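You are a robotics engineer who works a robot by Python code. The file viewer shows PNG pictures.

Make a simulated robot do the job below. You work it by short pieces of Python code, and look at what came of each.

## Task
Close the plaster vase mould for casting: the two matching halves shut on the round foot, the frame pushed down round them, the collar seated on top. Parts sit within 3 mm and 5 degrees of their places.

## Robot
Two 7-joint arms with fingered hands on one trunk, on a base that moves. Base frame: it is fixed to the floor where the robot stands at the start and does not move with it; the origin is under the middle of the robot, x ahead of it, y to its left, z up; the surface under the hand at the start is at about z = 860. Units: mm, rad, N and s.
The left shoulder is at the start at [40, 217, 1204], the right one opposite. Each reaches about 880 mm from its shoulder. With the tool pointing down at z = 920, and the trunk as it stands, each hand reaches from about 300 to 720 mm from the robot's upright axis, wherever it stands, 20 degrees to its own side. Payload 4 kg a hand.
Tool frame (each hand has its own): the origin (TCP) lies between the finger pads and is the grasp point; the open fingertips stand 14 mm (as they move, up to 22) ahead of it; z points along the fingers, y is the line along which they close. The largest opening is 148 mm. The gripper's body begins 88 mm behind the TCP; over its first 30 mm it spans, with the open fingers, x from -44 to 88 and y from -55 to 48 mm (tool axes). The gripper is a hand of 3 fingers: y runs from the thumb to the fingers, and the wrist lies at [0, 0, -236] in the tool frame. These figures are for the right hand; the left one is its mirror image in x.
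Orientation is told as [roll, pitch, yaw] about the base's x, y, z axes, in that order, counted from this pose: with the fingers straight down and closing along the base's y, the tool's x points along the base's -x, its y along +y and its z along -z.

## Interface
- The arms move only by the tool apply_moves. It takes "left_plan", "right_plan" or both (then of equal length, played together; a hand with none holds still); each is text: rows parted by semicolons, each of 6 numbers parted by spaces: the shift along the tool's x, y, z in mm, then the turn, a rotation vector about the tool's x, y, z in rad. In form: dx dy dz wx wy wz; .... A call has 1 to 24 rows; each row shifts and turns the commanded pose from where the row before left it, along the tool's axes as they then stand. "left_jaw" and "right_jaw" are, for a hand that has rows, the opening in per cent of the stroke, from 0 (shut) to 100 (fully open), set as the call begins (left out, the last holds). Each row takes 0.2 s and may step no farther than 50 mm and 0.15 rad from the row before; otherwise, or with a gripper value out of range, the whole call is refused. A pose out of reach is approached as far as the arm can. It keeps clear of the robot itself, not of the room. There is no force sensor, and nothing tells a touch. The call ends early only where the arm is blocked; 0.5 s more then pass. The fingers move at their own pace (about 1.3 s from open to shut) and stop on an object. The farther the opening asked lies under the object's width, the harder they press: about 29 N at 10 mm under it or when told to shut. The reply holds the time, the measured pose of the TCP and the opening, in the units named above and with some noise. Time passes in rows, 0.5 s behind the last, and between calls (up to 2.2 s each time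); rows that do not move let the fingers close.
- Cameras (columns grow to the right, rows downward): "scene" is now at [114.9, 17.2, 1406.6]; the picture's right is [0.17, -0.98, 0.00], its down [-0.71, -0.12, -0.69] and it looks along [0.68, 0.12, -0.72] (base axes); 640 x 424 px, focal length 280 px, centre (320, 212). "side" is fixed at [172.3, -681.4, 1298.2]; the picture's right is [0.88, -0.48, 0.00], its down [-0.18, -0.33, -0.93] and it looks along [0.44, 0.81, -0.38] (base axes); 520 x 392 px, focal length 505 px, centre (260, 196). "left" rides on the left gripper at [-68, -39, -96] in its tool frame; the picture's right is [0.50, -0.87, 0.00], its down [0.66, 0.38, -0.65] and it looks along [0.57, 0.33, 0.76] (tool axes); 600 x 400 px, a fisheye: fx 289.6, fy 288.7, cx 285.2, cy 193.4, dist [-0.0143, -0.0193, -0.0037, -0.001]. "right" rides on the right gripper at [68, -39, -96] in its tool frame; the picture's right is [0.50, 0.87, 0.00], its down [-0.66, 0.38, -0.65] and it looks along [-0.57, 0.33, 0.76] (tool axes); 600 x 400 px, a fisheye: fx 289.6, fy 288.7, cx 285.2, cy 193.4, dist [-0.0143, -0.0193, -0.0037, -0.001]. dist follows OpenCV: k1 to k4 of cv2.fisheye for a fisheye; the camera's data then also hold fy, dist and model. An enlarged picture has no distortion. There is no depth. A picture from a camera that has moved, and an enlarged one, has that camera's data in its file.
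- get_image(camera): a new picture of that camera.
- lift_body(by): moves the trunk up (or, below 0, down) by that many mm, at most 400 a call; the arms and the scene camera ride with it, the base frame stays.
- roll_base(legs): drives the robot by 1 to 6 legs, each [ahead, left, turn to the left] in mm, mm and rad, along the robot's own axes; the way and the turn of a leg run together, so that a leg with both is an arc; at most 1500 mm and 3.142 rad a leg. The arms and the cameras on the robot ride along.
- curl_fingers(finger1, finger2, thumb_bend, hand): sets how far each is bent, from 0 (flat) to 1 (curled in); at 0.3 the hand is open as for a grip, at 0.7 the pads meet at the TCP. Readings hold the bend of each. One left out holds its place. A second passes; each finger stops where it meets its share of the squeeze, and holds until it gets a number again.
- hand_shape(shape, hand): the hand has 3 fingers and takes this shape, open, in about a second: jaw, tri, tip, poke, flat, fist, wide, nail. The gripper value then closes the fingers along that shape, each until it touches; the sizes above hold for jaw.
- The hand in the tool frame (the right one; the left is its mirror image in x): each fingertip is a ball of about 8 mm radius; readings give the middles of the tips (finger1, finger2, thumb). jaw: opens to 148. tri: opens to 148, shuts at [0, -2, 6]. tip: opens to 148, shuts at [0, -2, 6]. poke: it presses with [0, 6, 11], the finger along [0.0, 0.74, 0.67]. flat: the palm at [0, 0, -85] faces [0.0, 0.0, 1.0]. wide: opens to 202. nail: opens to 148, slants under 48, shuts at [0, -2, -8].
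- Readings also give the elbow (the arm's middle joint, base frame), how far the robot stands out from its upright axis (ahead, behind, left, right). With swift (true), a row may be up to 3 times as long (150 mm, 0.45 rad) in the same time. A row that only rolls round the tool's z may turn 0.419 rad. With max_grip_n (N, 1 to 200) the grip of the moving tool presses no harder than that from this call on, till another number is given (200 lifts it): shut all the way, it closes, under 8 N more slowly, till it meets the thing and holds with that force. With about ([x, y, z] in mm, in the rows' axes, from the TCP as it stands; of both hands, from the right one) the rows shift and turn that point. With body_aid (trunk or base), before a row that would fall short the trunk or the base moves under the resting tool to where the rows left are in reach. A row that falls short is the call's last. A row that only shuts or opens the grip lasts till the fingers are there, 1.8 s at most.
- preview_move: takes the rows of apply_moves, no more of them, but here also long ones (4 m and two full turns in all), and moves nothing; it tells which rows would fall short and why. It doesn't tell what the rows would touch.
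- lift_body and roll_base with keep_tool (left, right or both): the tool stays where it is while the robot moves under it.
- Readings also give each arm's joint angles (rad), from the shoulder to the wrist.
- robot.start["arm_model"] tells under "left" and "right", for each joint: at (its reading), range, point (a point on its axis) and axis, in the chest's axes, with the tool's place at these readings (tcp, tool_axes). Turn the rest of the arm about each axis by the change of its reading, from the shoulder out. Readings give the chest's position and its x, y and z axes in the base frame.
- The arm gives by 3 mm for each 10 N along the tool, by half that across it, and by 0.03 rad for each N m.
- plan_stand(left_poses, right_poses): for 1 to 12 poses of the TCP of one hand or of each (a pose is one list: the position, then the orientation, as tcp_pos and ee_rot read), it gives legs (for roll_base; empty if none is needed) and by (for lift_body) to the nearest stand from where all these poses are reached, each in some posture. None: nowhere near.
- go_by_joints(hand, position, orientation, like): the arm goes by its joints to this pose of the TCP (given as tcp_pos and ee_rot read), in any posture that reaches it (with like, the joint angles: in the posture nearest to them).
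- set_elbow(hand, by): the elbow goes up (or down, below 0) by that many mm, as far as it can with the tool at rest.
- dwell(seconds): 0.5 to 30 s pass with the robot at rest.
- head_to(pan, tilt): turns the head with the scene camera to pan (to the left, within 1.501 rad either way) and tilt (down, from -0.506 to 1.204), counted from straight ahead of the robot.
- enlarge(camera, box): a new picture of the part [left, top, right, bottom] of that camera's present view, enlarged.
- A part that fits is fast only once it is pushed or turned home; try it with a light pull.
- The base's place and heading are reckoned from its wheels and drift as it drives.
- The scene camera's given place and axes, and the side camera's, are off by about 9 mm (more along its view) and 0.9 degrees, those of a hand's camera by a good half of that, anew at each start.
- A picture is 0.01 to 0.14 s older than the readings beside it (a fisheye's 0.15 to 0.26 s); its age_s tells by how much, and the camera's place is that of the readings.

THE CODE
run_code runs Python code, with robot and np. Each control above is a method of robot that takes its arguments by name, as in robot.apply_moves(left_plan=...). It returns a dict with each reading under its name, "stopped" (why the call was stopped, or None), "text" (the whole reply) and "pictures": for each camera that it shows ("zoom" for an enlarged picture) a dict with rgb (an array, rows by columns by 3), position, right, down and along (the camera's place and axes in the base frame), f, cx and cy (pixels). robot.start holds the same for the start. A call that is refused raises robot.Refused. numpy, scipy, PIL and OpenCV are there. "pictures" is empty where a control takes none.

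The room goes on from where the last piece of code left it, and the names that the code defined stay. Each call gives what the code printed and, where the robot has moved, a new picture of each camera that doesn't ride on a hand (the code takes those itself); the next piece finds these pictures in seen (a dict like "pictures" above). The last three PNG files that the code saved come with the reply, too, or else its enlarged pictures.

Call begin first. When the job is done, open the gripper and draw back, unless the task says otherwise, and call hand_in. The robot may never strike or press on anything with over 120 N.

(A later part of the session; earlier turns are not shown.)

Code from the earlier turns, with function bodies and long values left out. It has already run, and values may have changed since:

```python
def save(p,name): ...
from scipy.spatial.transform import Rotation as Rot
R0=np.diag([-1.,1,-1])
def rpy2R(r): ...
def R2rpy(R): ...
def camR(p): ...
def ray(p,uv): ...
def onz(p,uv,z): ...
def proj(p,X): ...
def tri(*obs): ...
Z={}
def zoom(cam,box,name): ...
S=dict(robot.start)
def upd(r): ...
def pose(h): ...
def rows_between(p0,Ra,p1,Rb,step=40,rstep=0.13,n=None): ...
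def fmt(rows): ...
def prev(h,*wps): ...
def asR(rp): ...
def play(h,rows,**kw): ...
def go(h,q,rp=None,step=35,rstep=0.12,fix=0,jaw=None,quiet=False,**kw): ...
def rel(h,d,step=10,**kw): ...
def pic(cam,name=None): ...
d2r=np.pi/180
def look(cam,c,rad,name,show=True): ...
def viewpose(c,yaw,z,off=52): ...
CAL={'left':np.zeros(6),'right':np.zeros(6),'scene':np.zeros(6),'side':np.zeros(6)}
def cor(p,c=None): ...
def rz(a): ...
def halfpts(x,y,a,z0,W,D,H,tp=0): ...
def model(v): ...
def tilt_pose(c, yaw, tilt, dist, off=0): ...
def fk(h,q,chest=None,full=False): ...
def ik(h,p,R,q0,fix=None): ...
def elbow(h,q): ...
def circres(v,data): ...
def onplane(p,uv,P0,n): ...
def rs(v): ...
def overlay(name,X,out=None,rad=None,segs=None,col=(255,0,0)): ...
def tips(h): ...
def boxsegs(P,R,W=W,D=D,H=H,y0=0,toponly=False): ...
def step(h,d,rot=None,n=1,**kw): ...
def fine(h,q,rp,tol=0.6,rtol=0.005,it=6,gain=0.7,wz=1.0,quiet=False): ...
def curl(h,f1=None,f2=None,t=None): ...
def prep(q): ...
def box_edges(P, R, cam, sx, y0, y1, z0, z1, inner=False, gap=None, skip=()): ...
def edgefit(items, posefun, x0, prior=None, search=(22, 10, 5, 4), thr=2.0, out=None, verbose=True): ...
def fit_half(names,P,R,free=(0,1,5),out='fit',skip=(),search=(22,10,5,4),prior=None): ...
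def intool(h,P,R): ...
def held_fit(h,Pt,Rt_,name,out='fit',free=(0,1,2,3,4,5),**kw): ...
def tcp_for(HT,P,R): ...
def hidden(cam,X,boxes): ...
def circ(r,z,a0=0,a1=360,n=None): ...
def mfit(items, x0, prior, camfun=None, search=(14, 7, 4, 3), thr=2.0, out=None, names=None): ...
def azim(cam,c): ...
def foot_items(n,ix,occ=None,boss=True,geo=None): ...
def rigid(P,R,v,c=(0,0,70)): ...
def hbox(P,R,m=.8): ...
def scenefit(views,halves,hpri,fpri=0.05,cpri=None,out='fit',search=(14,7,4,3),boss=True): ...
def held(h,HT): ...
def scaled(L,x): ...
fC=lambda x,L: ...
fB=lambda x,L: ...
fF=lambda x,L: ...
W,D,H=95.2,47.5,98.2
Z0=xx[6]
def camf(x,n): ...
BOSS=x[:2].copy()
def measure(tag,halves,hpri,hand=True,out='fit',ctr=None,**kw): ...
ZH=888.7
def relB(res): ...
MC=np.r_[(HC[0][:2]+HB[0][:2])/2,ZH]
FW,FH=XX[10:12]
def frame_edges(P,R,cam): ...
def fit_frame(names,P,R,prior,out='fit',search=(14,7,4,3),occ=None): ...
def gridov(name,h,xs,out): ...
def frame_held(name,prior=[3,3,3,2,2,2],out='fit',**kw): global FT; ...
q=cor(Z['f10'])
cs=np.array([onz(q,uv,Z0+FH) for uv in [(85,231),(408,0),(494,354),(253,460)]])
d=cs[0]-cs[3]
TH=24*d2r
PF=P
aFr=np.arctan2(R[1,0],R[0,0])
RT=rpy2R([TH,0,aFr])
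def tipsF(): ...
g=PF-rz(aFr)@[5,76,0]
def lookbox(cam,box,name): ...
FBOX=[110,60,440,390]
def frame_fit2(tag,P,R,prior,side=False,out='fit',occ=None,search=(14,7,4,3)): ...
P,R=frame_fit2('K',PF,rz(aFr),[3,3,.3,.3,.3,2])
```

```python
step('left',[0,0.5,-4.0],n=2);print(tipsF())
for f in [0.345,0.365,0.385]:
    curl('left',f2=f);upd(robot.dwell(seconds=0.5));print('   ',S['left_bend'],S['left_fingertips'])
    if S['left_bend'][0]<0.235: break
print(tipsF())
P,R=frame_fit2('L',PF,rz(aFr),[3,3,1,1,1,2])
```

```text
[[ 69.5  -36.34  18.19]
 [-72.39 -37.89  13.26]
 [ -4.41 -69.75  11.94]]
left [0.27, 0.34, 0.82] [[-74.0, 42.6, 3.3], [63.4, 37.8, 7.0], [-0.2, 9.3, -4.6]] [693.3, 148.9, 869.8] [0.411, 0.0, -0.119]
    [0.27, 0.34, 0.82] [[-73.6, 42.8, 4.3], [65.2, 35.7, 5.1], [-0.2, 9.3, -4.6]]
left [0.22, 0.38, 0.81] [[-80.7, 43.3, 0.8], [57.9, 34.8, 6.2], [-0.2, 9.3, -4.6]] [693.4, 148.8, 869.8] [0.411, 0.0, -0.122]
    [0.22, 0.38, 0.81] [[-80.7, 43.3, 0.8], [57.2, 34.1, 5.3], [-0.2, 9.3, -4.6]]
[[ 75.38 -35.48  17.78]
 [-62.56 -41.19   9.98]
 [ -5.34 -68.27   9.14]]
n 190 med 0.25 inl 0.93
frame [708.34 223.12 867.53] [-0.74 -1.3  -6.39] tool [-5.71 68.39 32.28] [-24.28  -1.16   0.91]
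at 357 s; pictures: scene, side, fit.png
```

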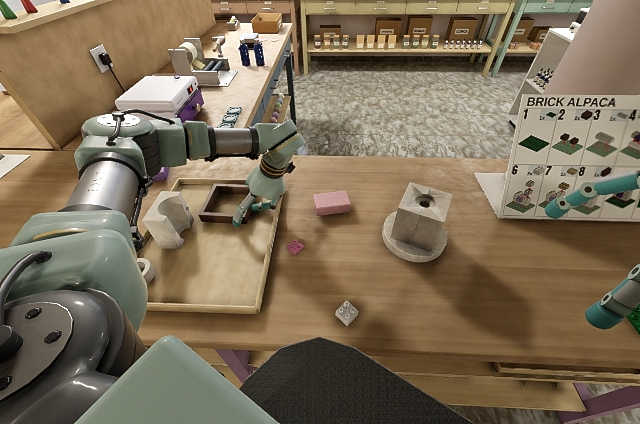

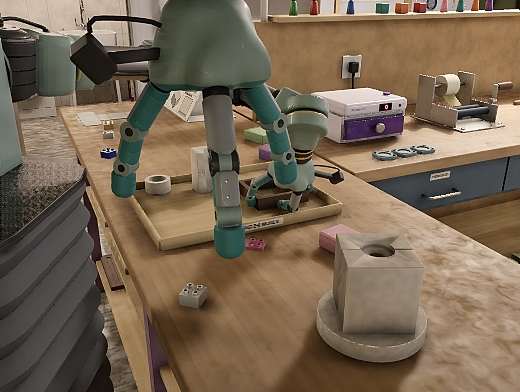

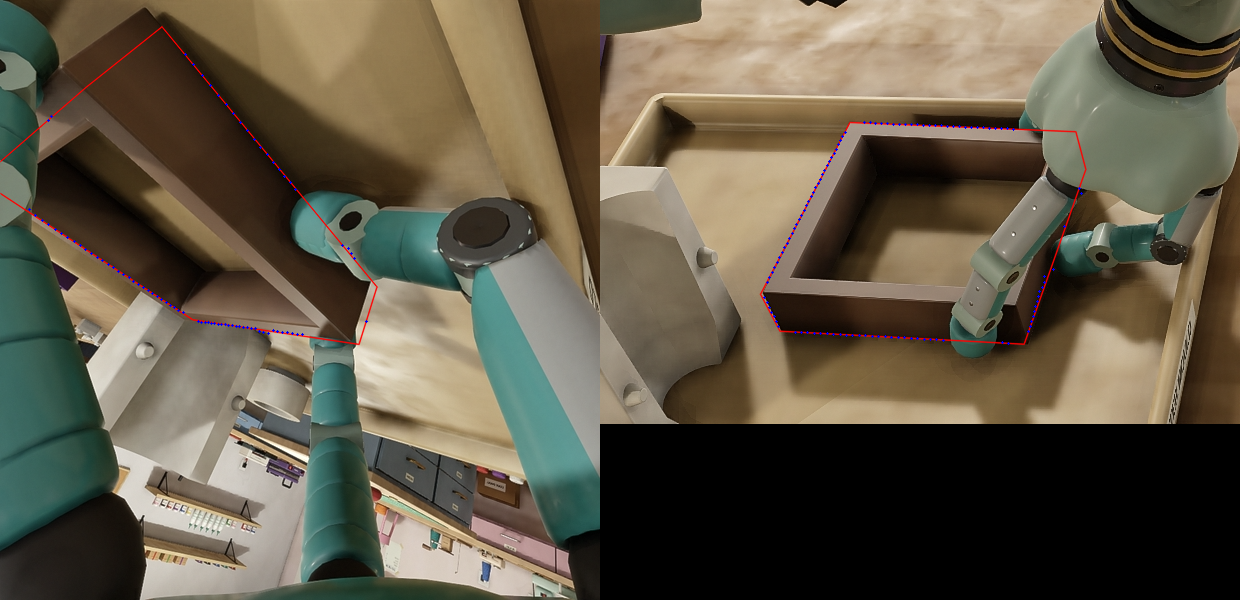

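```python
def show(): print('   ',S['left_bend'],S['left_fingertips'],'gap',round(S['left_fingertips'][1][0]-S['left_fingertips'][0][0],1),S['left_grip_width'])
for f in [0.25,0.27,0.29]:
    curl('left',f1=f);upd(robot.dwell(seconds=0.7));show()
print(tipsF())
P,R=frame_fit2('M',P+rz(aFr)@[3,0,1],rz(aFr),[3,3,1,1,1,2])
```

```text
left [0.18, 0.41, 0.81] [[-86.7, 43.1, -3.0], [49.9, 35.2, 7.2], [-0.2, 9.3, -4.6]] [693.3, 148.9, 869.8] [0.41, -0.003, -0.117]
    [0.22, 0.34, 0.81] [[-76.8, 50.3, -1.5], [65.8, 35.8, 5.3], [-0.2, 9.3, -4.6]] gap 142.6 72.6
left [0.24, 0.36, 0.81] [[-72.5, 52.5, 1.0], [62.4, 35.6, 6.2], [-0.2, 9.3, -4.6]] [693.6, 148.8, 869.8] [0.409, -0.003, -0.121]
    [0.23, 0.36, 0.81] [[-73.3, 53.6, 0.7], [61.1, 35.7, 6.9], [-0.2, 9.3, -4.6]] gap 134.4 71.2
left [0.25, 0.36, 0.81] [[-77.5, 40.2, 3.5], [60.7, 37.4, 5.2], [0.0, 8.1, -5.2]] [693.5, 148.8, 869.8] [0.41, -0.001, -0.119]
    [0.24, 0.36, 0.8] [[-78.1, 40.8, 4.6], [60.3, 36.2, 6.2], [0.2, 7.9, -3.6]] gap 138.4 71.2
[[ 72.71 -35.78  13.85]
 [-65.69 -38.7    9.99]
 [ -5.72 -68.84   7.87]]
n 173 med 0.28 inl 0.92
frame [707.36 225.98 867.98] [-0.71 -0.23 -4.48] tool [-4.47 70.65 33.1 ] [-24.3    0.49   2.42]
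at 363 s; pictures: scene, side, fit.png
```

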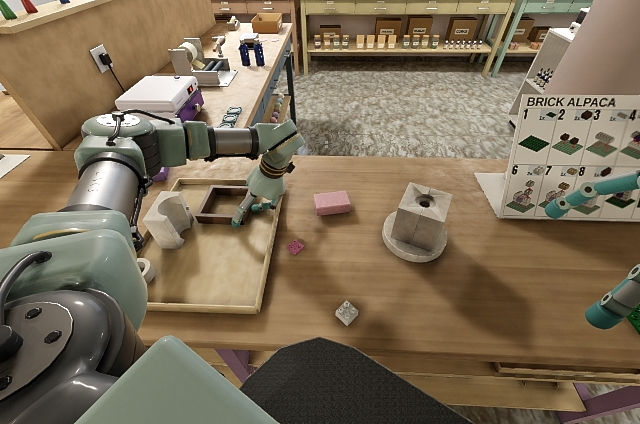

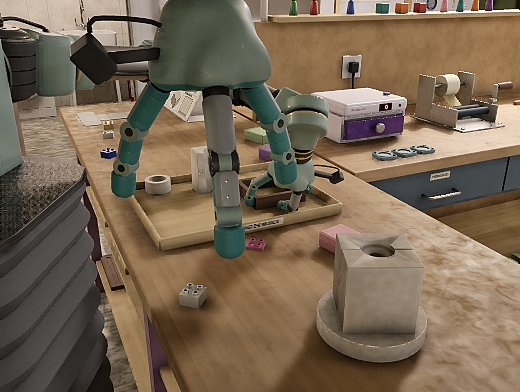

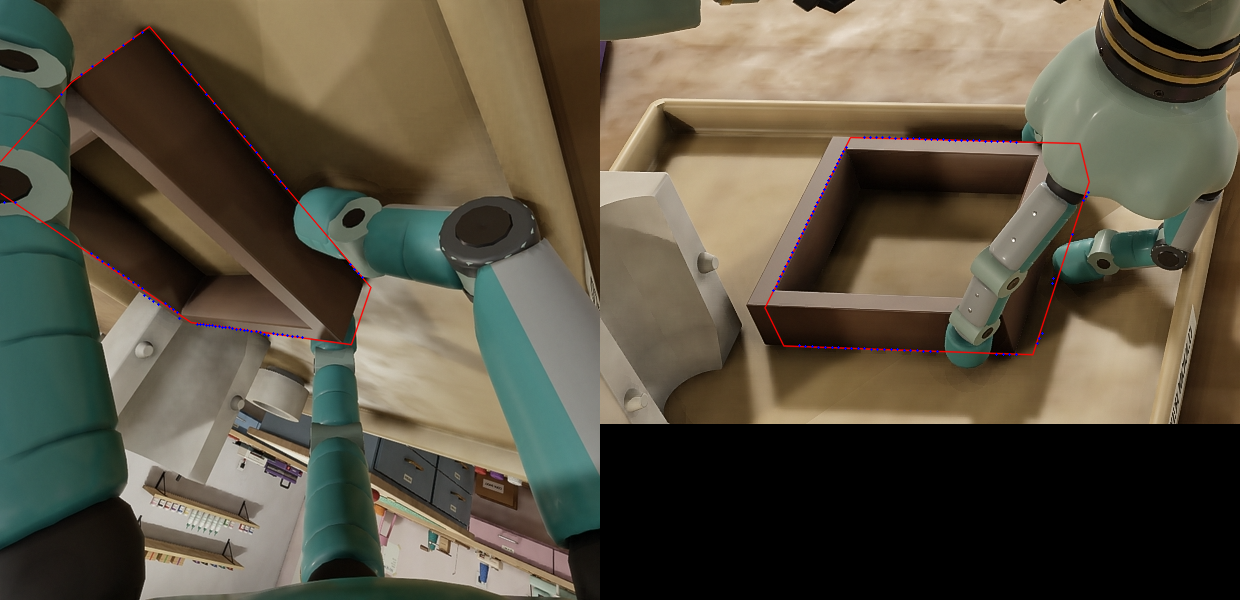

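```python
for i in range(4): upd(robot.dwell(seconds=0.5));show()
curl('left',0.2,0.24);upd(robot.dwell(seconds=0.5));show()
p,R=pose('left');go('left',p+[0,-3,60],R,step=10)
go('left',[PF[0],PF[1],1010],[0,0,aFr]);r=upd(robot.hand_shape(shape='wide',hand='left'));upd(robot.dwell(seconds=1));show()
for j in [90,80,70,60,50,90]:
    upd(robot.apply_moves(left_plan='0 0 0 0 0 0',left_jaw=j));upd(robot.dwell(seconds=0.5));print(j);show()
look('left',[710,228,885],110,'f13',show=False)
P,R=fit_frame(['f13'],np.array([709,229,Z0]),rz(-5*d2r),[8,8,.01,.01,.01,4],search=(30,15,6,3))
```

```text
[0.24, 0.36, 0.8] [[-78.1, 40.8, 4.6], [60.3, 36.2, 6.2], [0.2, 7.9, -3.6]] gap 138.4 71.2
    [0.24, 0.36, 0.8] [[-78.1, 40.8, 4.6], [60.3, 36.2, 6.2], [0.2, 7.9, -3.6]] gap 138.4 71.2
    [0.24, 0.36, 0.8] [[-78.1, 40.8, 4.6], [60.3, 36.2, 6.2], [0.2, 7.9, -3.6]] gap 138.4 71.2
    [0.24, 0.36, 0.8] [[-78.1, 40.8, 4.6], [60.3, 36.2, 6.2], [0.2, 7.9, -3.6]] gap 138.4 71.2
left [0.19, 0.26, 0.8] [[-82.9, 43.1, 1.1], [74.7, 43.5, 4.0], [0.2, 7.6, -4.4]] [693.6, 148.6, 869.8] [0.41, -0.002, -0.12]
    [0.2, 0.25, 0.8] [[-81.9, 42.6, 1.7], [75.7, 44.9, 3.2], [0.2, 7.6, -4.4]] gap 157.6 74.2
left at [694.7 144.3 929.5] [0.419, 0.002, -0.12] err [ 1.2 -1.3 -0.2] w 75.0
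left at [ 708.5  223.5 1010.9] [-0.004, 0.002, -0.119] err [0.85 0.9  0.9 ] w 75.0
    [0.05, 0.05, 0.0] [[-94.5, 54.8, -12.3], [94.6, 56.2, -10.9], [-0.3, -108.9, -13.1]] gap 189.1 201.0
90
    [0.16, 0.15, 0.1] [[-85.6, 48.9, -5.6], [86.8, 50.0, -5.2], [0.2, -99.0, -5.5]] gap 172.4 182.5
80
    [0.24, 0.25, 0.2] [[-77.9, 45.9, 3.1], [77.2, 44.1, 2.4], [0.9, -88.8, 2.8]] gap 155.1 156.7
70
    [0.32, 0.32, 0.32] [[-68.3, 39.2, 6.1], [68.1, 40.1, 6.7], [-0.4, -78.6, 5.6]] gap 136.4 140.8
60
    [0.37, 0.38, 0.38] [[-58.8, 34.1, 5.8], [59.2, 33.8, 6.4], [0.2, -69.4, 5.9]] gap 118.0 119.1
50
    [0.43, 0.43, 0.43] [[-51.5, 29.7, 5.9], [51.3, 28.6, 6.5], [0.1, -59.6, 6.0]] gap 102.8 99.7
90
    [0.16, 0.16, 0.1] [[-85.1, 48.8, -3.5], [84.6, 49.3, -5.4], [-0.4, -99.2, -5.7]] gap 169.7 181.0
n 150 med 0.34 inl 0.92
frame [708.74 229.39 868.58] [-0.    0.   -5.05] tool [  0.48   5.79 142.13] [-0.12  0.    1.71]
at 383 s; pictures: scene, side, fit.png
```

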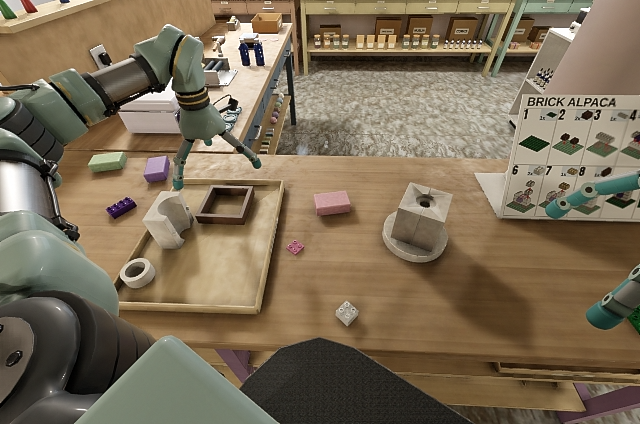

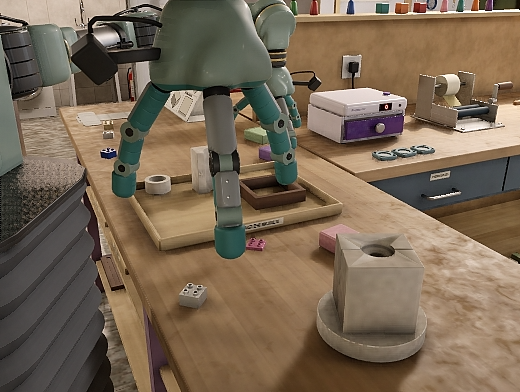

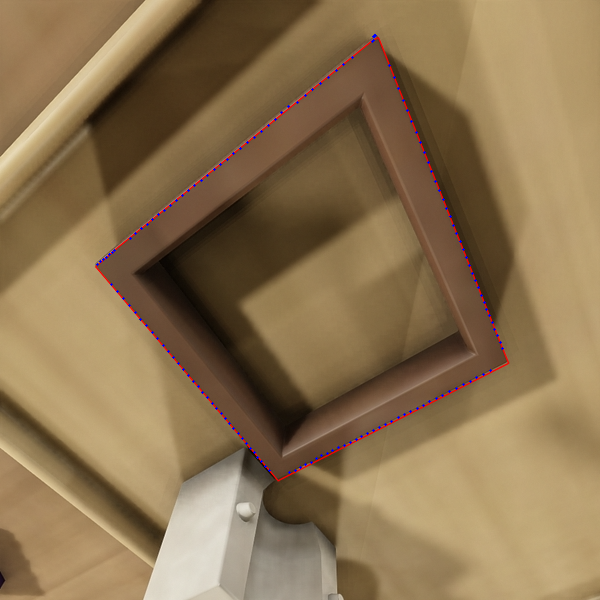

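```python
PF=P;aFr=np.arctan2(R[1,0],R[0,0])+np.pi
g=PF+rz(aFr)@[0,6,0]
go('left',[g[0],g[1],1020],[0,0,85*d2r],jaw=82);go('left',[g[0],g[1],1000],[0,0,aFr]);go('left',[g[0],g[1],930],[0,0,aFr],step=12);upd(robot.dwell(seconds=0.5));show()
P,R=frame_fit2('N',PF,rz(aFr),[3,3,.01,.01,.01,2],out=None)
PF=P;g=PF+rz(aFr)@[0,6,0]
go('left',[g[0],g[1],887],[0,0,aFr],step=8);fine('left',[g[0],g[1],887],[0,0,aFr],tol=1,it=3);print(tipsF())
r=upd(robot.apply_moves(left_plan='0 0 0 0 0 0',left_jaw=0,max_grip_n=7));show()
for i in range(4): upd(robot.dwell(seconds=0.5));show()
P,R=frame_fit2('O',PF,rz(aFr),[3,3,1,1,1,2])
```

```text
left at [ 707.   223.  1020.4] [0.001, 0.006, 1.486] err [-1.21 -0.41  0.4 ] w 166.6
left at [708.  222.2 999.5] [0.001, -0.003, 3.054] err [-0.21 -1.21 -0.5 ] w 166.6
left at [709.  225.8 929.7] [-0.002, 0.003, 3.052] err [ 0.79  2.39 -0.3 ] w 166.6
    [0.23, 0.23, 0.2] [[-78.2, 44.9, 0.7], [77.7, 44.6, 1.3], [0.1, -91.1, 1.2]] gap 155.9 166.6
n 247 med 0.21 inl 0.93
frame [708.38 229.85 868.58] [ -0.     0.   174.97] tool [-1.27 -3.95 61.32] [ 0.11 -0.17  0.11]
left at [706.8 223.5 887.1] [0.0, 0.003, 3.052] err [-1.05 -0.37  0.1 ] w 166.6
left fine [707.1 223.8 886.8] [-0.002, 0.003, 3.052] err [-0.75 -0.07 -0.2 ] it 1
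[[ 79.01  50.92  17.19]
 [-76.89  50.85  17.06]
 [  0.51 -84.96  17.2 ]]
    [0.32, 0.32, 0.33] [[-67.8, 38.2, 6.6], [68.8, 38.4, 6.9], [0.1, -72.8, 7.3]] gap 136.6 140.2
    [0.32, 0.33, 0.33] [[-67.7, 38.4, 6.0], [66.6, 37.3, 6.3], [0.1, -72.8, 7.3]] gap 134.3 139.3
    [0.32, 0.33, 0.33] [[-67.7, 38.4, 6.0], [66.6, 37.3, 6.3], [0.1, -72.8, 7.3]] gap 134.3 139.3
    [0.32, 0.33, 0.33] [[-67.7, 38.4, 6.0], [66.6, 37.3, 6.3], [0.1, -72.8, 7.3]] gap 134.3 139.3
    [0.32, 0.33, 0.33] [[-67.7, 38.4, 6.0], [66.6, 37.3, 6.3], [0.1, -72.8, 7.3]] gap 134.3 139.3
n 221 med 0.42 inl 0.95
frame [710.97 229.94 867.72] [  0.22  -0.17 175.16] tool [ 1.09 -8.04 18.8 ] [ 0.33 -0.34  0.3 ]
at 397 s; pictures: scene, side, fit.png
```

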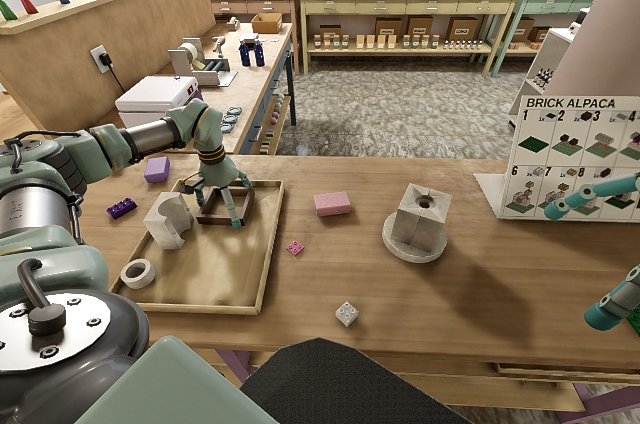

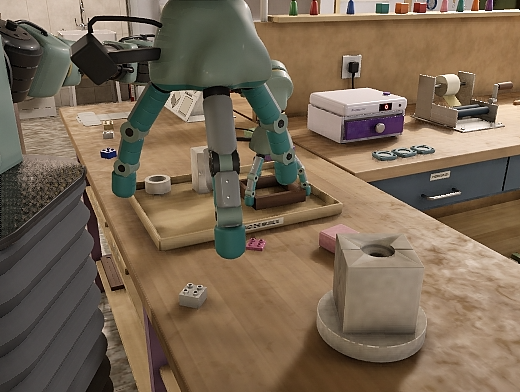

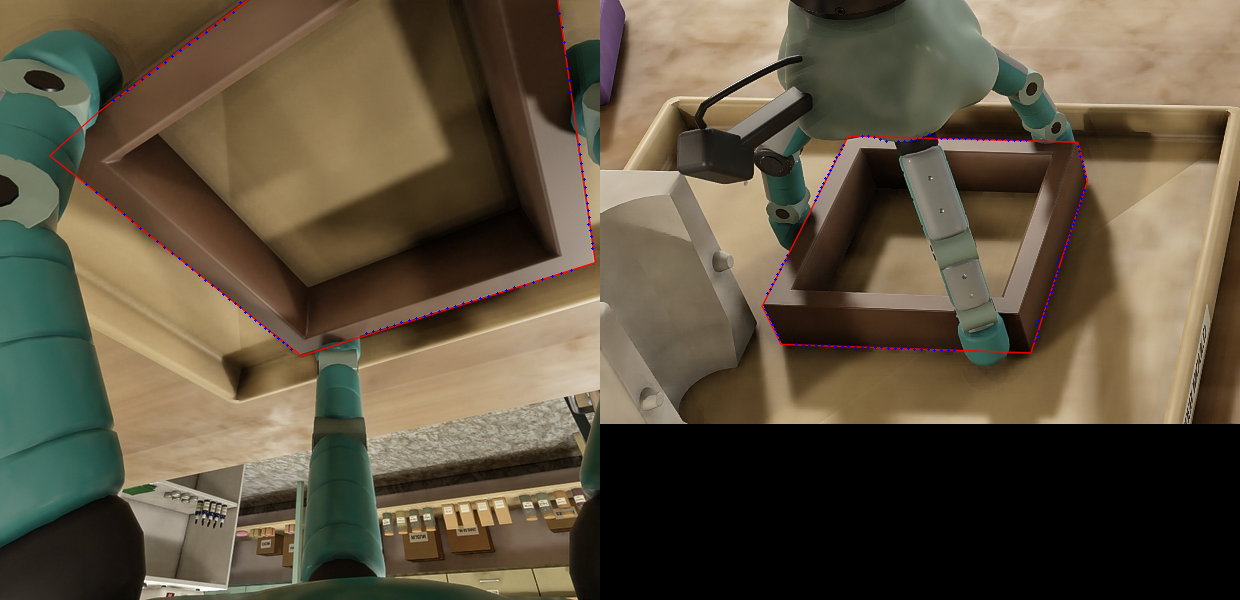

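```python
FT=intool('left',P,R)
rel('left',[0,0,12],step=3);upd(robot.dwell(seconds=0.7));show()
P,R=frame_fit2('P',*held('left',FT),[3,3,3,2,2,2],out=None);FT=intool('left',P,R)
upd(robot.dwell(seconds=3));show()
P,R=frame_fit2('Q',*held('left',FT),[3,3,3,2,2,2]);FT=intool('left',P,R)
```

```text
left moved [-1.1  1.7 12.7] asked [ 0.  0. 12.] at [708.  223.7 899.2] [-0.002, 0.001, 3.052]
    [0.33, 0.32, 0.33] [[-67.0, 37.8, 7.1], [67.7, 37.8, 6.5], [0.1, -72.8, 7.3]] gap 134.7 138.9
n 218 med 0.14 inl 0.98
frame [708.33 229.92 879.35] [ -0.15   0.   175.3 ] tool [-0.37 -6.37 19.76] [-0.04 -0.05  0.43]
    [0.32, 0.32, 0.33] [[-66.7, 38.0, 5.8], [67.0, 37.9, 7.2], [0.1, -72.8, 7.3]] gap 133.7 138.8
n 219 med 0.13 inl 0.99
frame [708.24 229.78 879.38] [ -0.12   0.02 175.23] tool [-0.44 -6.23 19.73] [-0.   -0.04  0.36]
at 402 s; pictures: scene, side, fit.png
```

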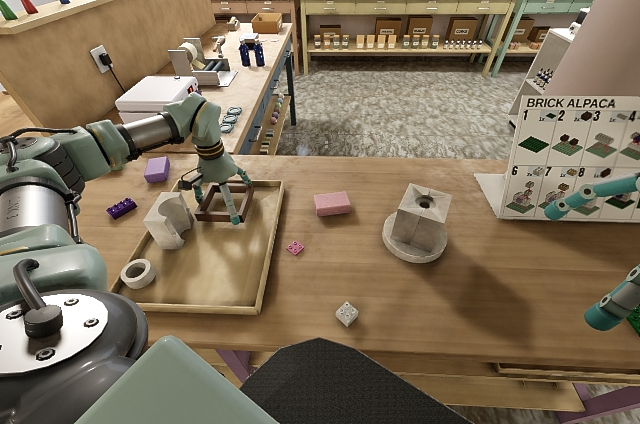

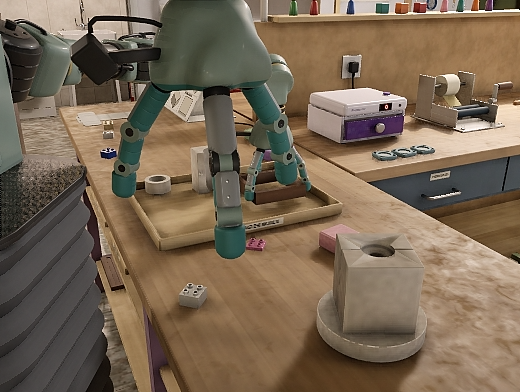

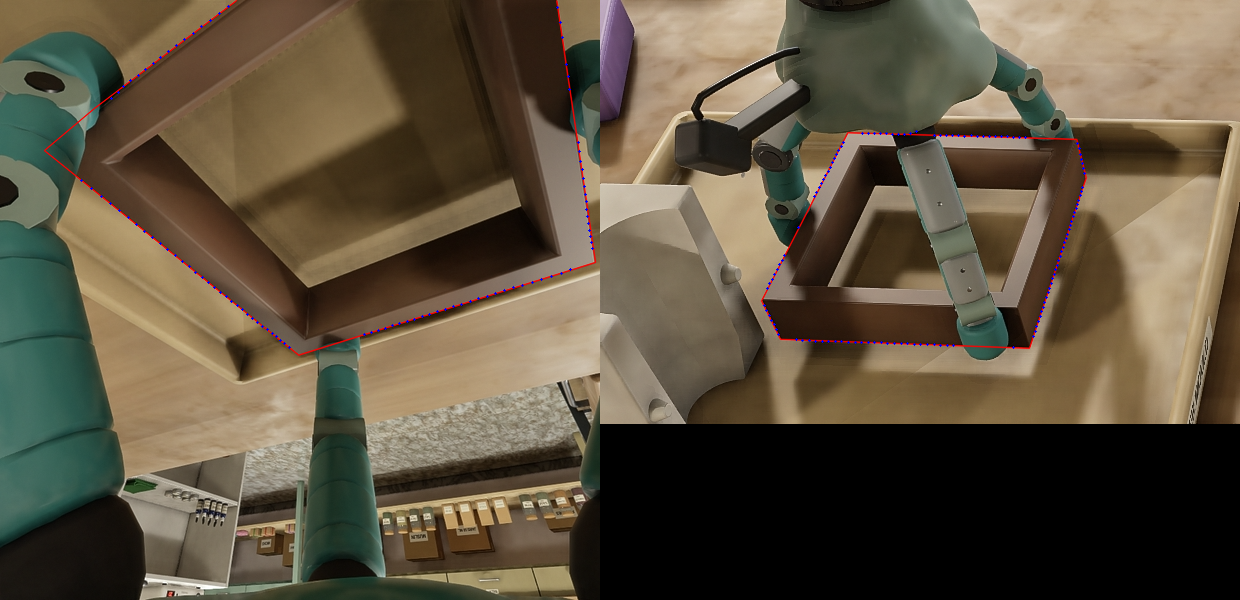

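```python
RM=rz(151*d2r)
go('left',[708,215,960],[0,0,aFr],step=10);go('left',[700,150,1045],[0,0,aFr],step=20)
go('left',[650,-50,1045],[0,0,160*d2r],step=25)
p,R=tcp_for(FT,np.r_[MC[:2],ZH+H+22],RM)
go('left',[p[0],p[1],1045],R,step=22);go('left',p,R,step=6);upd(robot.dwell(seconds=0.5));show();print(S['left_joint angles'])
for th in (45,55):
    Rr=rpy2R([th*d2r,0,-29*d2r]);tip=np.r_[MC[:2],ZH+20]+RM@[0,52,0];pr=tip-Rr@[0,6,11]
    print(th,pr,prev('right',(pr+RM@[0,90,120],Rr),(pr+RM@[0,60,0],Rr),(pr,Rr)))
look('scene',np.r_[MC[:2],975],120,'a');look('side',np.r_[MC[:2],975],110,'b');lookbox('left',[60,0,520,340],'c');save(Z['c'],'c.png')
```

```text
left at [707.3 215.8 960.1] [0.0, 0.001, 3.052] err [-0.7  0.8  0.1] w 138.8
left at [ 702.2  149.7 1043.6] [-0.003, -0.008, 3.052] err [ 2.2 -0.3 -1.4] w 138.7
left at [ 649.8  -51.7 1046.2] [0.003, 0.008, 2.799] err [-0.2 -1.7  1.2] w 138.7
left at [ 589.8 -254.6 1044.6] [-0.002, 0.003, 2.628] err [-0.44  1.58 -0.4 ] w 138.6
left at [ 591.2 -256.1 1029.1] [0.002, -0.007, 2.628] err [0.96 0.08 0.47] w 138.6
    [0.32, 0.32, 0.33] [[-66.8, 39.4, 5.4], [67.0, 37.9, 7.2], [0.1, -72.8, 7.3]] gap 133.8 138.3
[1.573, 0.281, -1.346, 1.196, -2.445, 2.229, 1.763]
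45 [ 561.89 -306.53  912.24] every row is in reach
right fingertips at the last pose, as now bent (base frame): [[515.0, -243.0, 937.0], [639.0, -313.0, 937.0], [535.0, -354.0, 850.0]]
55 [ 561.68 -306.91  910.09] every row is in reach
right fingertips at the last pose, as now bent (base frame): [[513.0, -248.0, 940.0], [637.0, -317.0, 940.0], [540.0, -344.0, 840.0]]
at 413 s; pictures: scene, side, a.png, b.png, c.png
```

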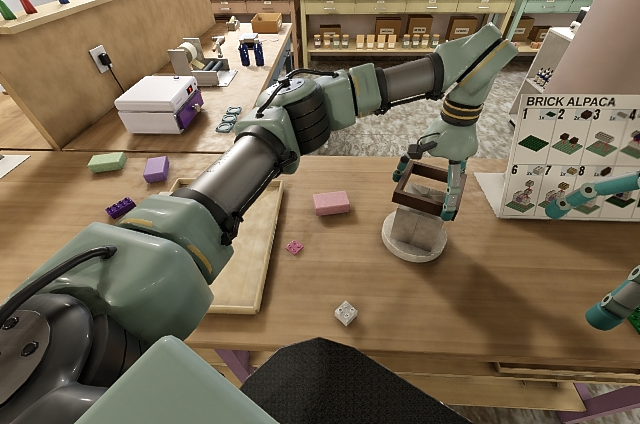

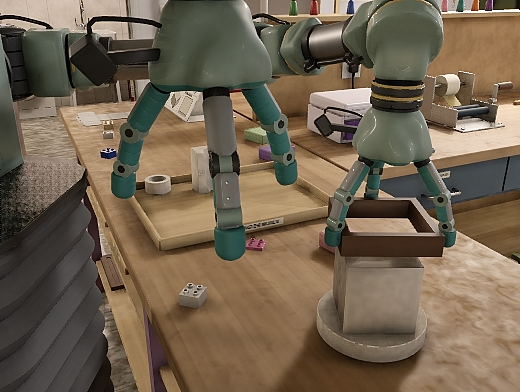

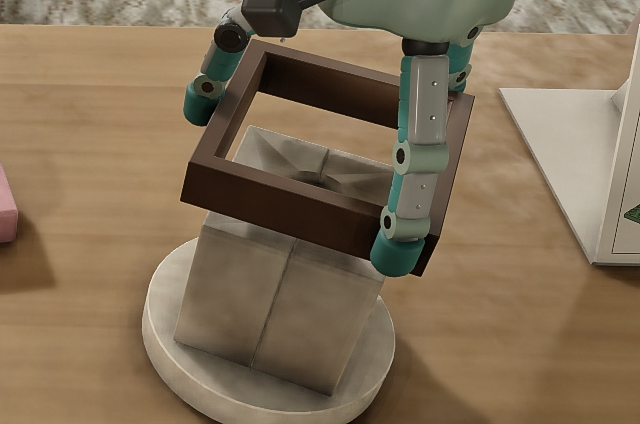

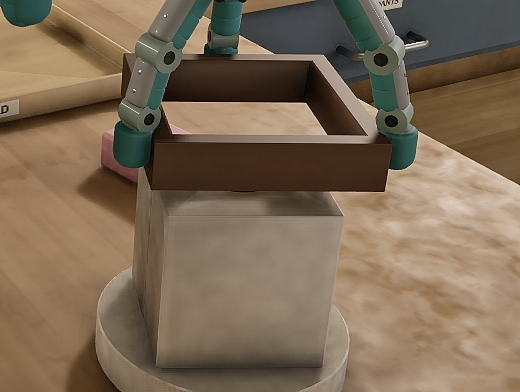

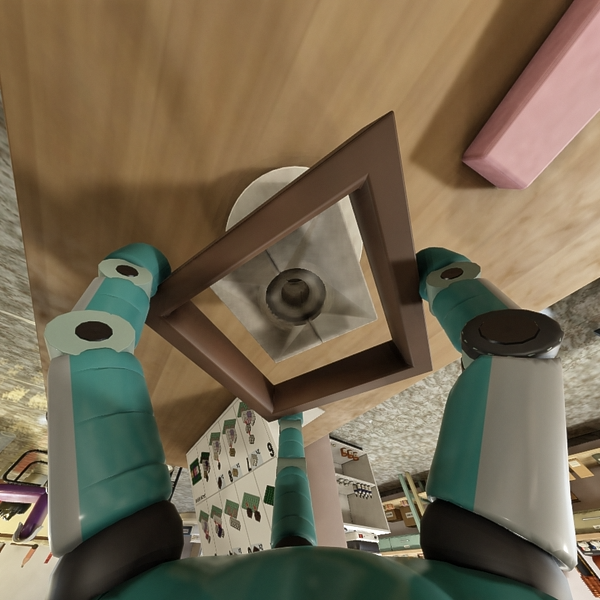

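```python
FI=48.7;MD=47.7
def fboxes(P,R,m=1.5):
    o=FW/2+m;i=FI-m;return [(P,R,lo+[-m],hi+[FH+m]) for lo,hi in [([-o,-o],[o,-i]),([-o,i],[o,o]),([-o,-o],[-i,o]),([i,-o],[o,o])]]
def mbox(P,R,m=1): return (P,R,[-W/2-m,-MD-m,0],[W/2+m,MD+m,H+m])
def asm_fit(tag,Pf,Rf,fprior=[2,2,2,1,1,1],out='fit',cams=('scene','side','left'),search=(12,7,4,3),zc=None):
    global MC,RM
    vs=[];c=np.r_[MC[:2],zc or (Pf[2]+ZH+50)/2]
    for cam in cams:
        n=cam+tag;vs.append(n)
        if cam=='left': lookbox('left',[140,10,450,320],n)
        else: look(cam,c,115,n,show=False)
    MP=lambda x:(MC+np.r_[x[2:4],0],rz(x[4]*d2r)@RM);FP=lambda x:rigid(Pf,Rf,x[5:11],(0,0,13));items=[]
    for n in vs:
        cp=cor(Z[n])['position']
        items+=foot_items(n,0,occ=lambda x:[mbox(*MP(x),1.5)]+fboxes(*FP(x)),boss=False)
        items.append((n,box_edges(MC,RM,cp,W/2-.2,-MD+.2,MD-.2,0,H-.2),lambda x,L:MP(x)[0]+L@MP(x)[1].T,lambda x:fboxes(*FP(x))))
        items.append((n,frame_edges(Pf,Rf,cp),lambda x,L:FP(x)[0]+L@FP(x)[1].T,lambda x:[mbox(*MP(x),1.5)]))
    camf=lambda x,n:cor(Z[n],CAL[Z[n]['cam']]+x[11+6*vs.index(n):17+6*vs.index(n)])
    pr=[.5,.5,.5,.5,.4]+list(fprior)
    for cam in cams: pr+={'scene':[1]*3+[2]*3,'side':[.3]*3+[.5]*3,'left':[.7]*3+[2]*3,'right':[5]*3+[8]*3}[cam]
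    x=mfit(items,np.r_[BOSS,np.zeros(9+6*len(vs))],pr,camf,out=out,search=search)
    Pm,Rm=MP(x);P,R=FP(x);print('foot',x[:2],'mould',Pm,np.degrees(np.arctan2(Rm[1,0],Rm[0,0])).round(2))
    t=Rm.T@(P-Pm);rv=Rot.from_matrix(Rm.T@R).as_rotvec()/d2r;print('frame vs mould',t,'rot',rv)
    MC,RM=Pm,Rm;return P,R,t,rv
BOSS=np.array([593.4,-249.85])
P,R,t,rv=asm_fit('R',*held('left',FT));FT=intool('left',P,R)
```

```text
n 701 med 0.24 inl 0.95
foot [ 593.28 -250.06] mould [ 592.93 -250.7   888.7 ] 151.22
frame vs mould [ -1.17   0.4  120.9 ] rot [ 0.24 -0.64 -0.28]
at 413 s; pictures: fit.png
```

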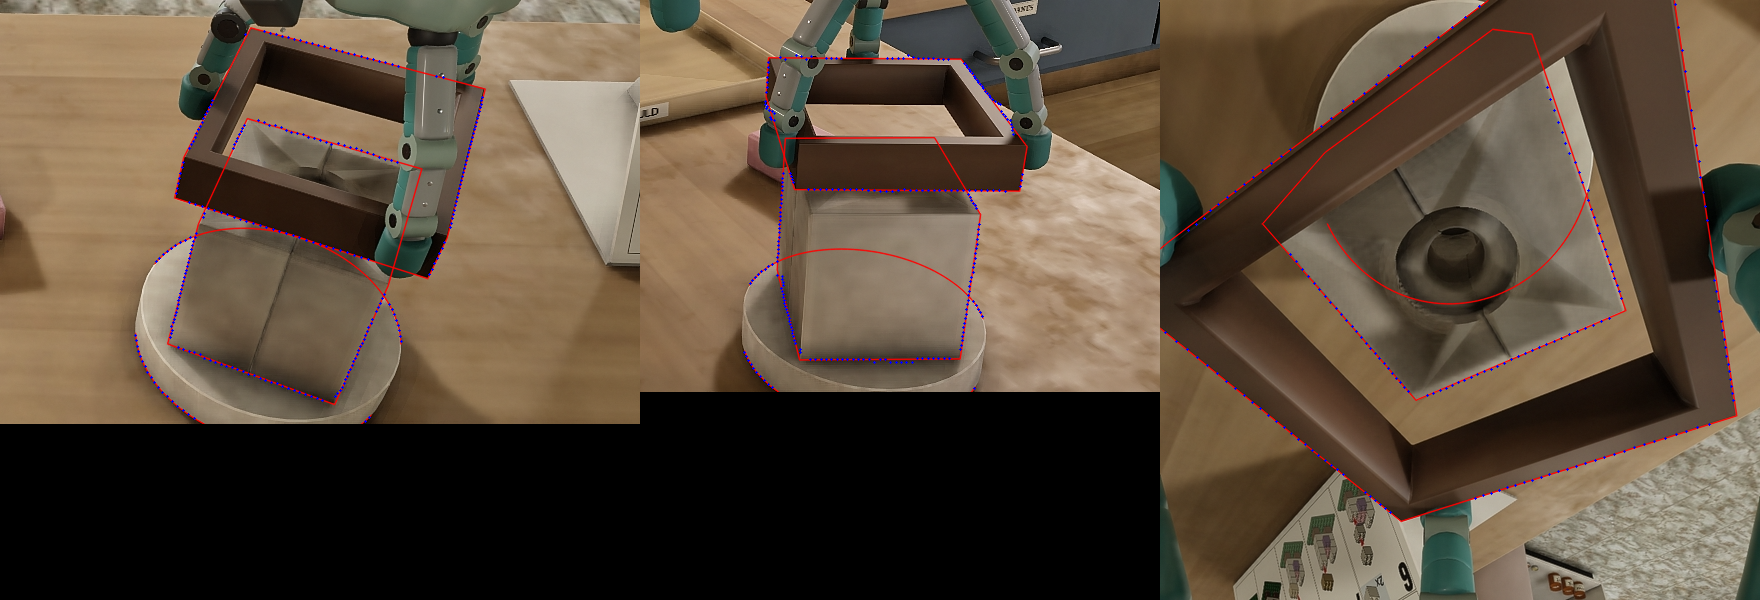

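```python
def fcorrect(t,rv,z,gain=1.0,n=None):
    d=RM@np.array([-t[0]*gain,-t[1]*gain,z-t[2]]);step('left',d,RM@(-rv*d2r*gain),n=n or max(1,int(np.ceil(abs(z-t[2])/4))))
fcorrect(t,rv,H+4)
P,R,t,rv=asm_fit('S',*held('left',FT),out=None);FT=intool('left',P,R)
for i in range(3):
    if max(abs(t[:2]))<0.7 and max(abs(rv))<0.45: break
    fcorrect(t,rv,H+3,gain=0.8)
    P,R,t,rv=asm_fit('S',*held('left',FT),out=None);FT=intool('left',P,R)
save(Z['leftS'],'a.png')
```

```text
n 730 med 0.3 inl 0.97
foot [ 593.54 -249.9 ] mould [ 593.03 -250.51  888.7 ] 151.21
frame vs mould [ -0.39  -0.76 103.65] rot [-0.17  0.3   0.16]
n 699 med 0.21 inl 0.97
foot [ 593.47 -249.86] mould [ 592.95 -250.44  888.7 ] 151.17
frame vs mould [  0.2   -0.73 100.97] rot [-0.31  0.21  0.31]
n 704 med 0.23 inl 0.96
foot [ 593.36 -250.11] mould [ 592.9  -250.79  888.7 ] 151.02
frame vs mould [  0.18  -0.18 100.51] rot [-0.03 -0.12  0.19]
at 416 s; pictures: scene, side, a.png
```

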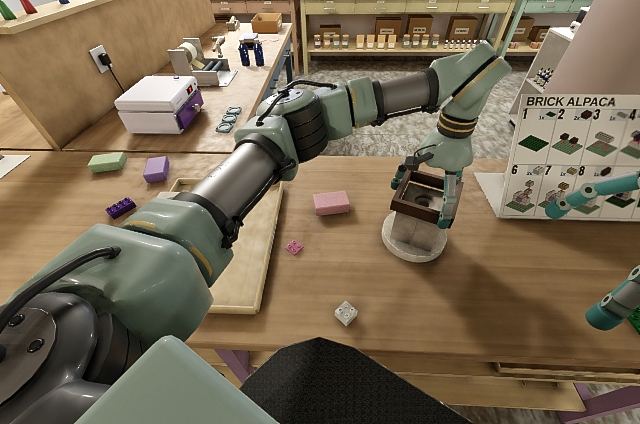

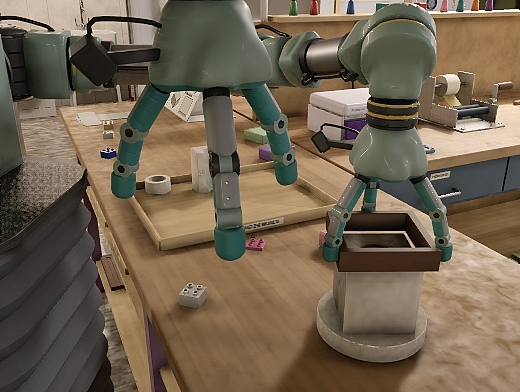

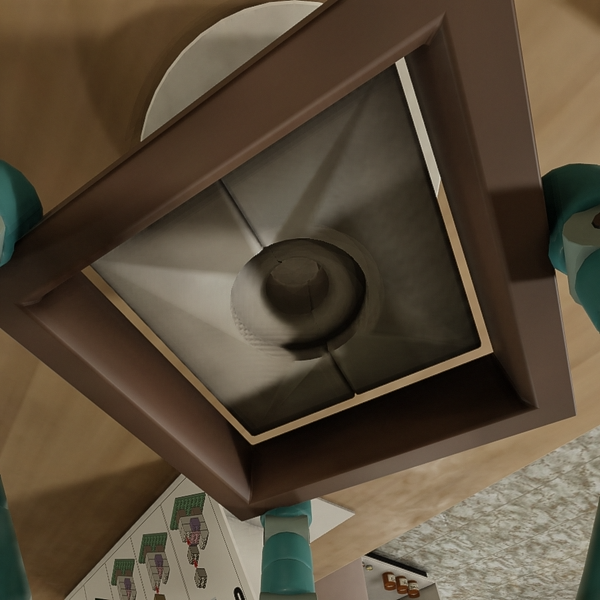

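```python
step('left',[0,0,-10],n=6);show()
P,R,t,rv=asm_fit('T',*held('left',FT));print(intool('left',P,R)[0],FT[0])
```

```text
[0.32, 0.33, 0.33] [[-68.1, 38.1, 5.5], [67.0, 37.9, 7.2], [0.1, -72.8, 7.3]] gap 135.1 138.1
n 635 med 0.2 inl 0.94
foot [ 593.23 -250.13] mould [ 592.76 -250.91  888.7 ] 151.01
frame vs mould [-0.49  0.45 90.4 ] rot [ 0.39 -0.05 -0.32]
[ 0.34 -5.05 18.08] [-0.12 -6.4  19.37]
at 417 s; pictures: scene, side, fit.png
```

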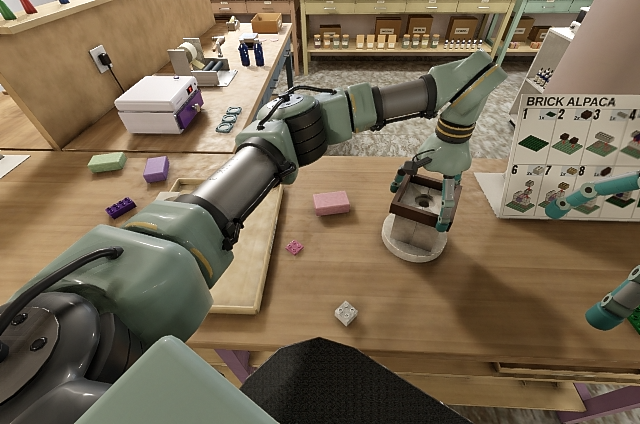

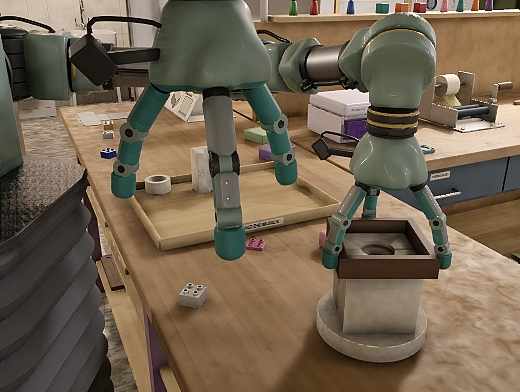

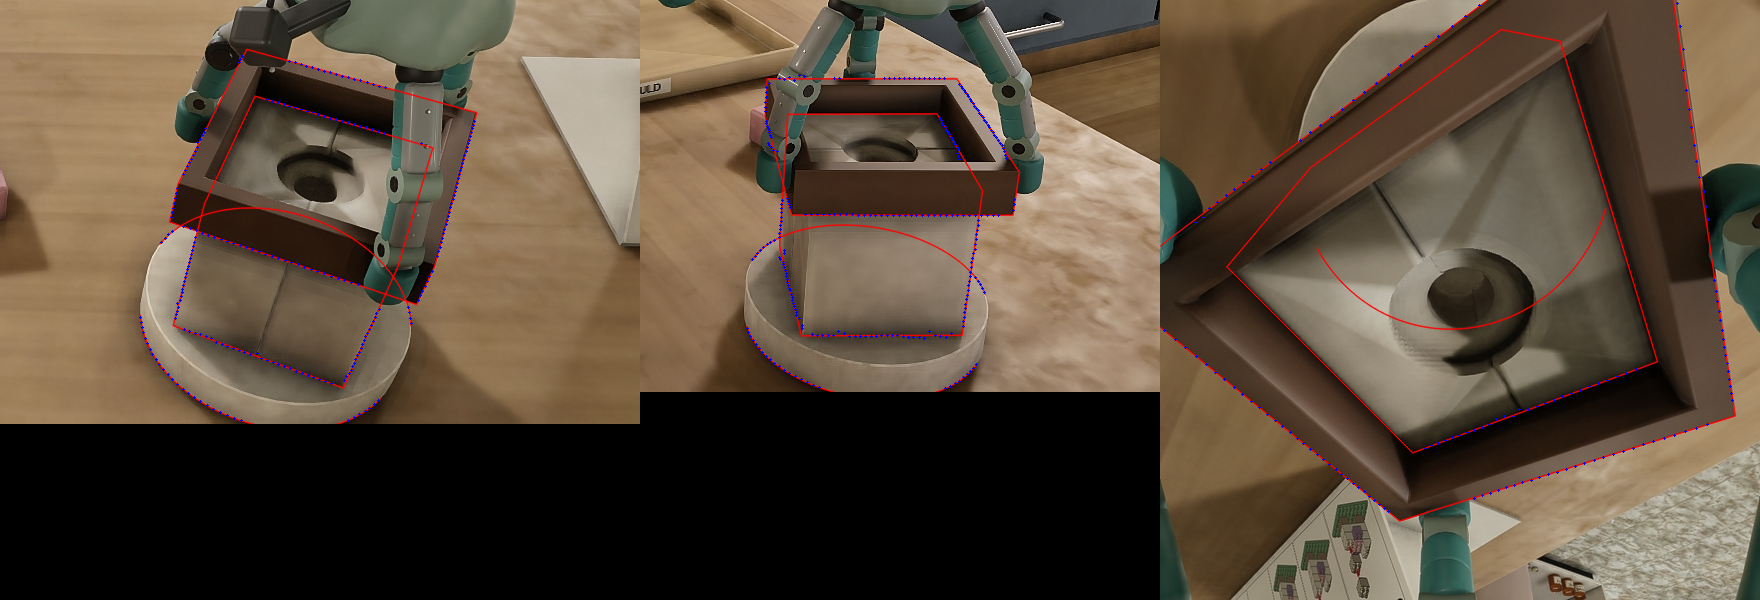

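```python
FT=intool('left',P,R)
for z in (75,58,42):
    fcorrect(t,rv,z,gain=0.5);show()
    P,R,t,rv=asm_fit('U',*held('left',FT),out=None);FT=intool('left',P,R);print('in tool',FT[0])
    if abs(t[2]-z)>3 or max(abs(rv))>1.5: break
look('scene',np.r_[MC[:2],965],100,'a');look('side',np.r_[MC[:2],965],95,'b')
```

```text
[0.32, 0.33, 0.33] [[-67.4, 39.1, 6.0], [67.0, 37.9, 7.2], [0.1, -72.8, 7.3]] gap 134.4 138.0
n 578 med 0.17 inl 0.95
foot [ 593.28 -250.12] mould [ 592.92 -250.63  888.7 ] 151.1
frame vs mould [-0.06  0.18 75.26] rot [ 0.49 -0.06 -0.24]
in tool [ 0.5  -5.64 19.02]
    [0.32, 0.33, 0.33] [[-67.4, 39.1, 6.0], [67.0, 37.9, 7.2], [0.1, -72.8, 7.3]] gap 134.4 138.0
n 654 med 0.25 inl 0.95
foot [ 593.2  -250.15] mould [ 592.99 -250.94  888.7 ] 150.92
frame vs mould [ 0.47 -0.04 56.91] rot [ 0.07 -0.26  0.39]
in tool [ 0.59 -5.76 17.53]
    [0.32, 0.32, 0.33] [[-67.5, 38.5, 6.9], [67.0, 37.9, 7.2], [0.1, -72.8, 7.3]] gap 134.5 139.4
n 574 med 0.24 inl 0.95
foot [ 593.18 -250.24] mould [ 593.   -250.89  888.7 ] 151.03
frame vs mould [ 0.15 -0.05 42.64] rot [-0.12 -0.06  0.35]
in tool [-0.17 -6.48 18.4 ]
at 421 s; pictures: scene, side, a.png, b.png
```

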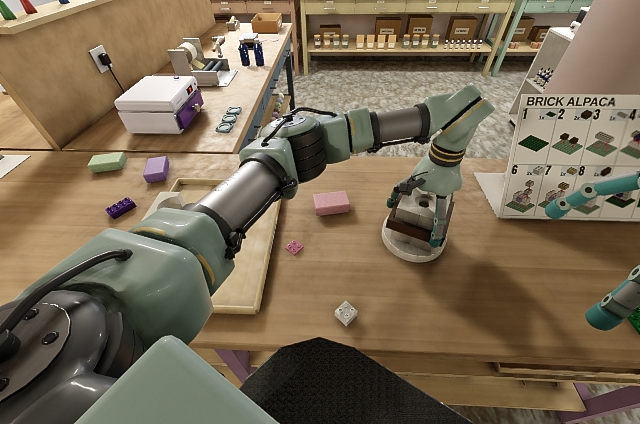

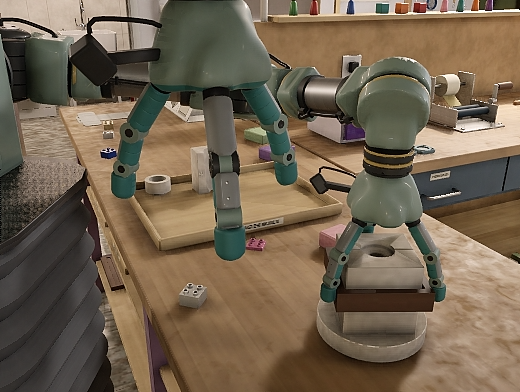

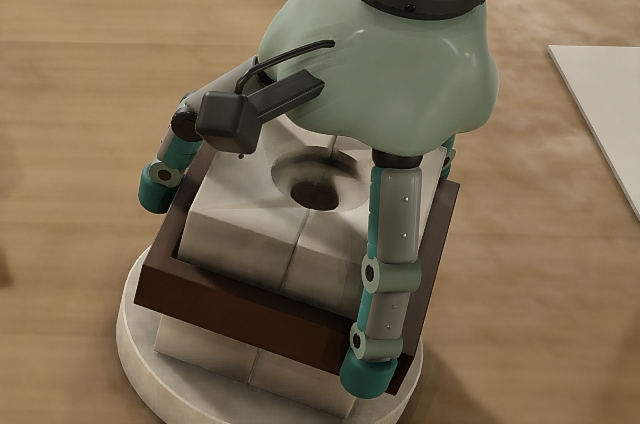

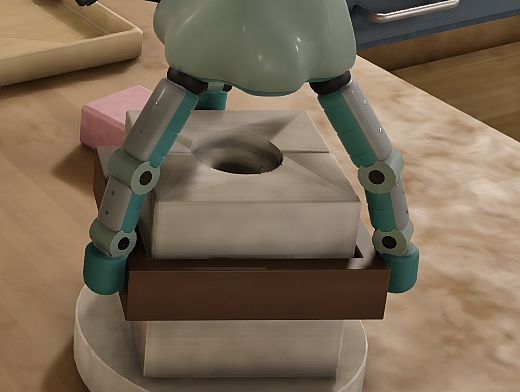

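```python
r=upd(robot.hand_shape(shape='poke',hand='right'));upd(robot.dwell(seconds=1));print(S['right_fingertips'],S['right_bend'])
look('side',pose('right')[0]+[0,0,45],95,'a',show=False);gridov('a','right',0,'a')
look('scene',pose('right')[0]+[0,0,45],110,'b',show=False);gridov('b','right',0,'b')
Rr=rpy2R([50*d2r,0,-29*d2r]);tip=np.r_[MC[:2],ZH+20]+RM@[0,52,0];pr=tip-Rr@[0,6,11]
q,e=ik('right',pr,Rr,np.array(S['right_joint angles']));print(q,e,fk('right',q,full=True)[2].round())
pre=pr+RM@[0,70,110];q,e=ik('right',pre,Rr,np.array(S['right_joint angles']));print(pre,q,e,fk('right',q,full=True)[2].round())
sc=dict(pic('scene'),cam='scene');print('sign',[onz(cor(sc),uv,864) for uv in [(474,175),(501,220),(639,224)]])
```

```text
[[16.1, 9.5, -32.3], [-16.7, 10.2, -32.0], [-0.3, -0.5, 5.7]] [0.78, 0.78, 0.91]
[ 1.14  0.25 -1.11  0.98 -1.72  1.42  1.55] 2.671223403910115e-05 [[  -4. -146. 1205.]
 [ -44. -204. 1205.]
 [  21. -281. 1161.]
 [ 196. -445. 1068.]
 [ 286. -469. 1056.]
 [ 474. -465. 1063.]
 [ 495. -428. 1027.]]
[ 527.95 -368.36 1021.17] [ 1.31  0.41 -1.09  1.09 -1.68  1.61  1.57] 1.94785204838569e-05 [[  -4. -146. 1205.]
 [ -44. -204. 1205.]
 [  12. -295. 1179.]
 [ 167. -494. 1128.]
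 [ 255. -523. 1135.]
 [ 440. -526. 1173.]
 [ 461. -489. 1137.]]
sign [array([ 827.73, -497.56,  864.  ]), array([ 641.62, -492.61,  864.  ]), array([ 616.22, -830.93,  864.  ])]
at 424 s; pictures: scene, side, a.png, b.png
```

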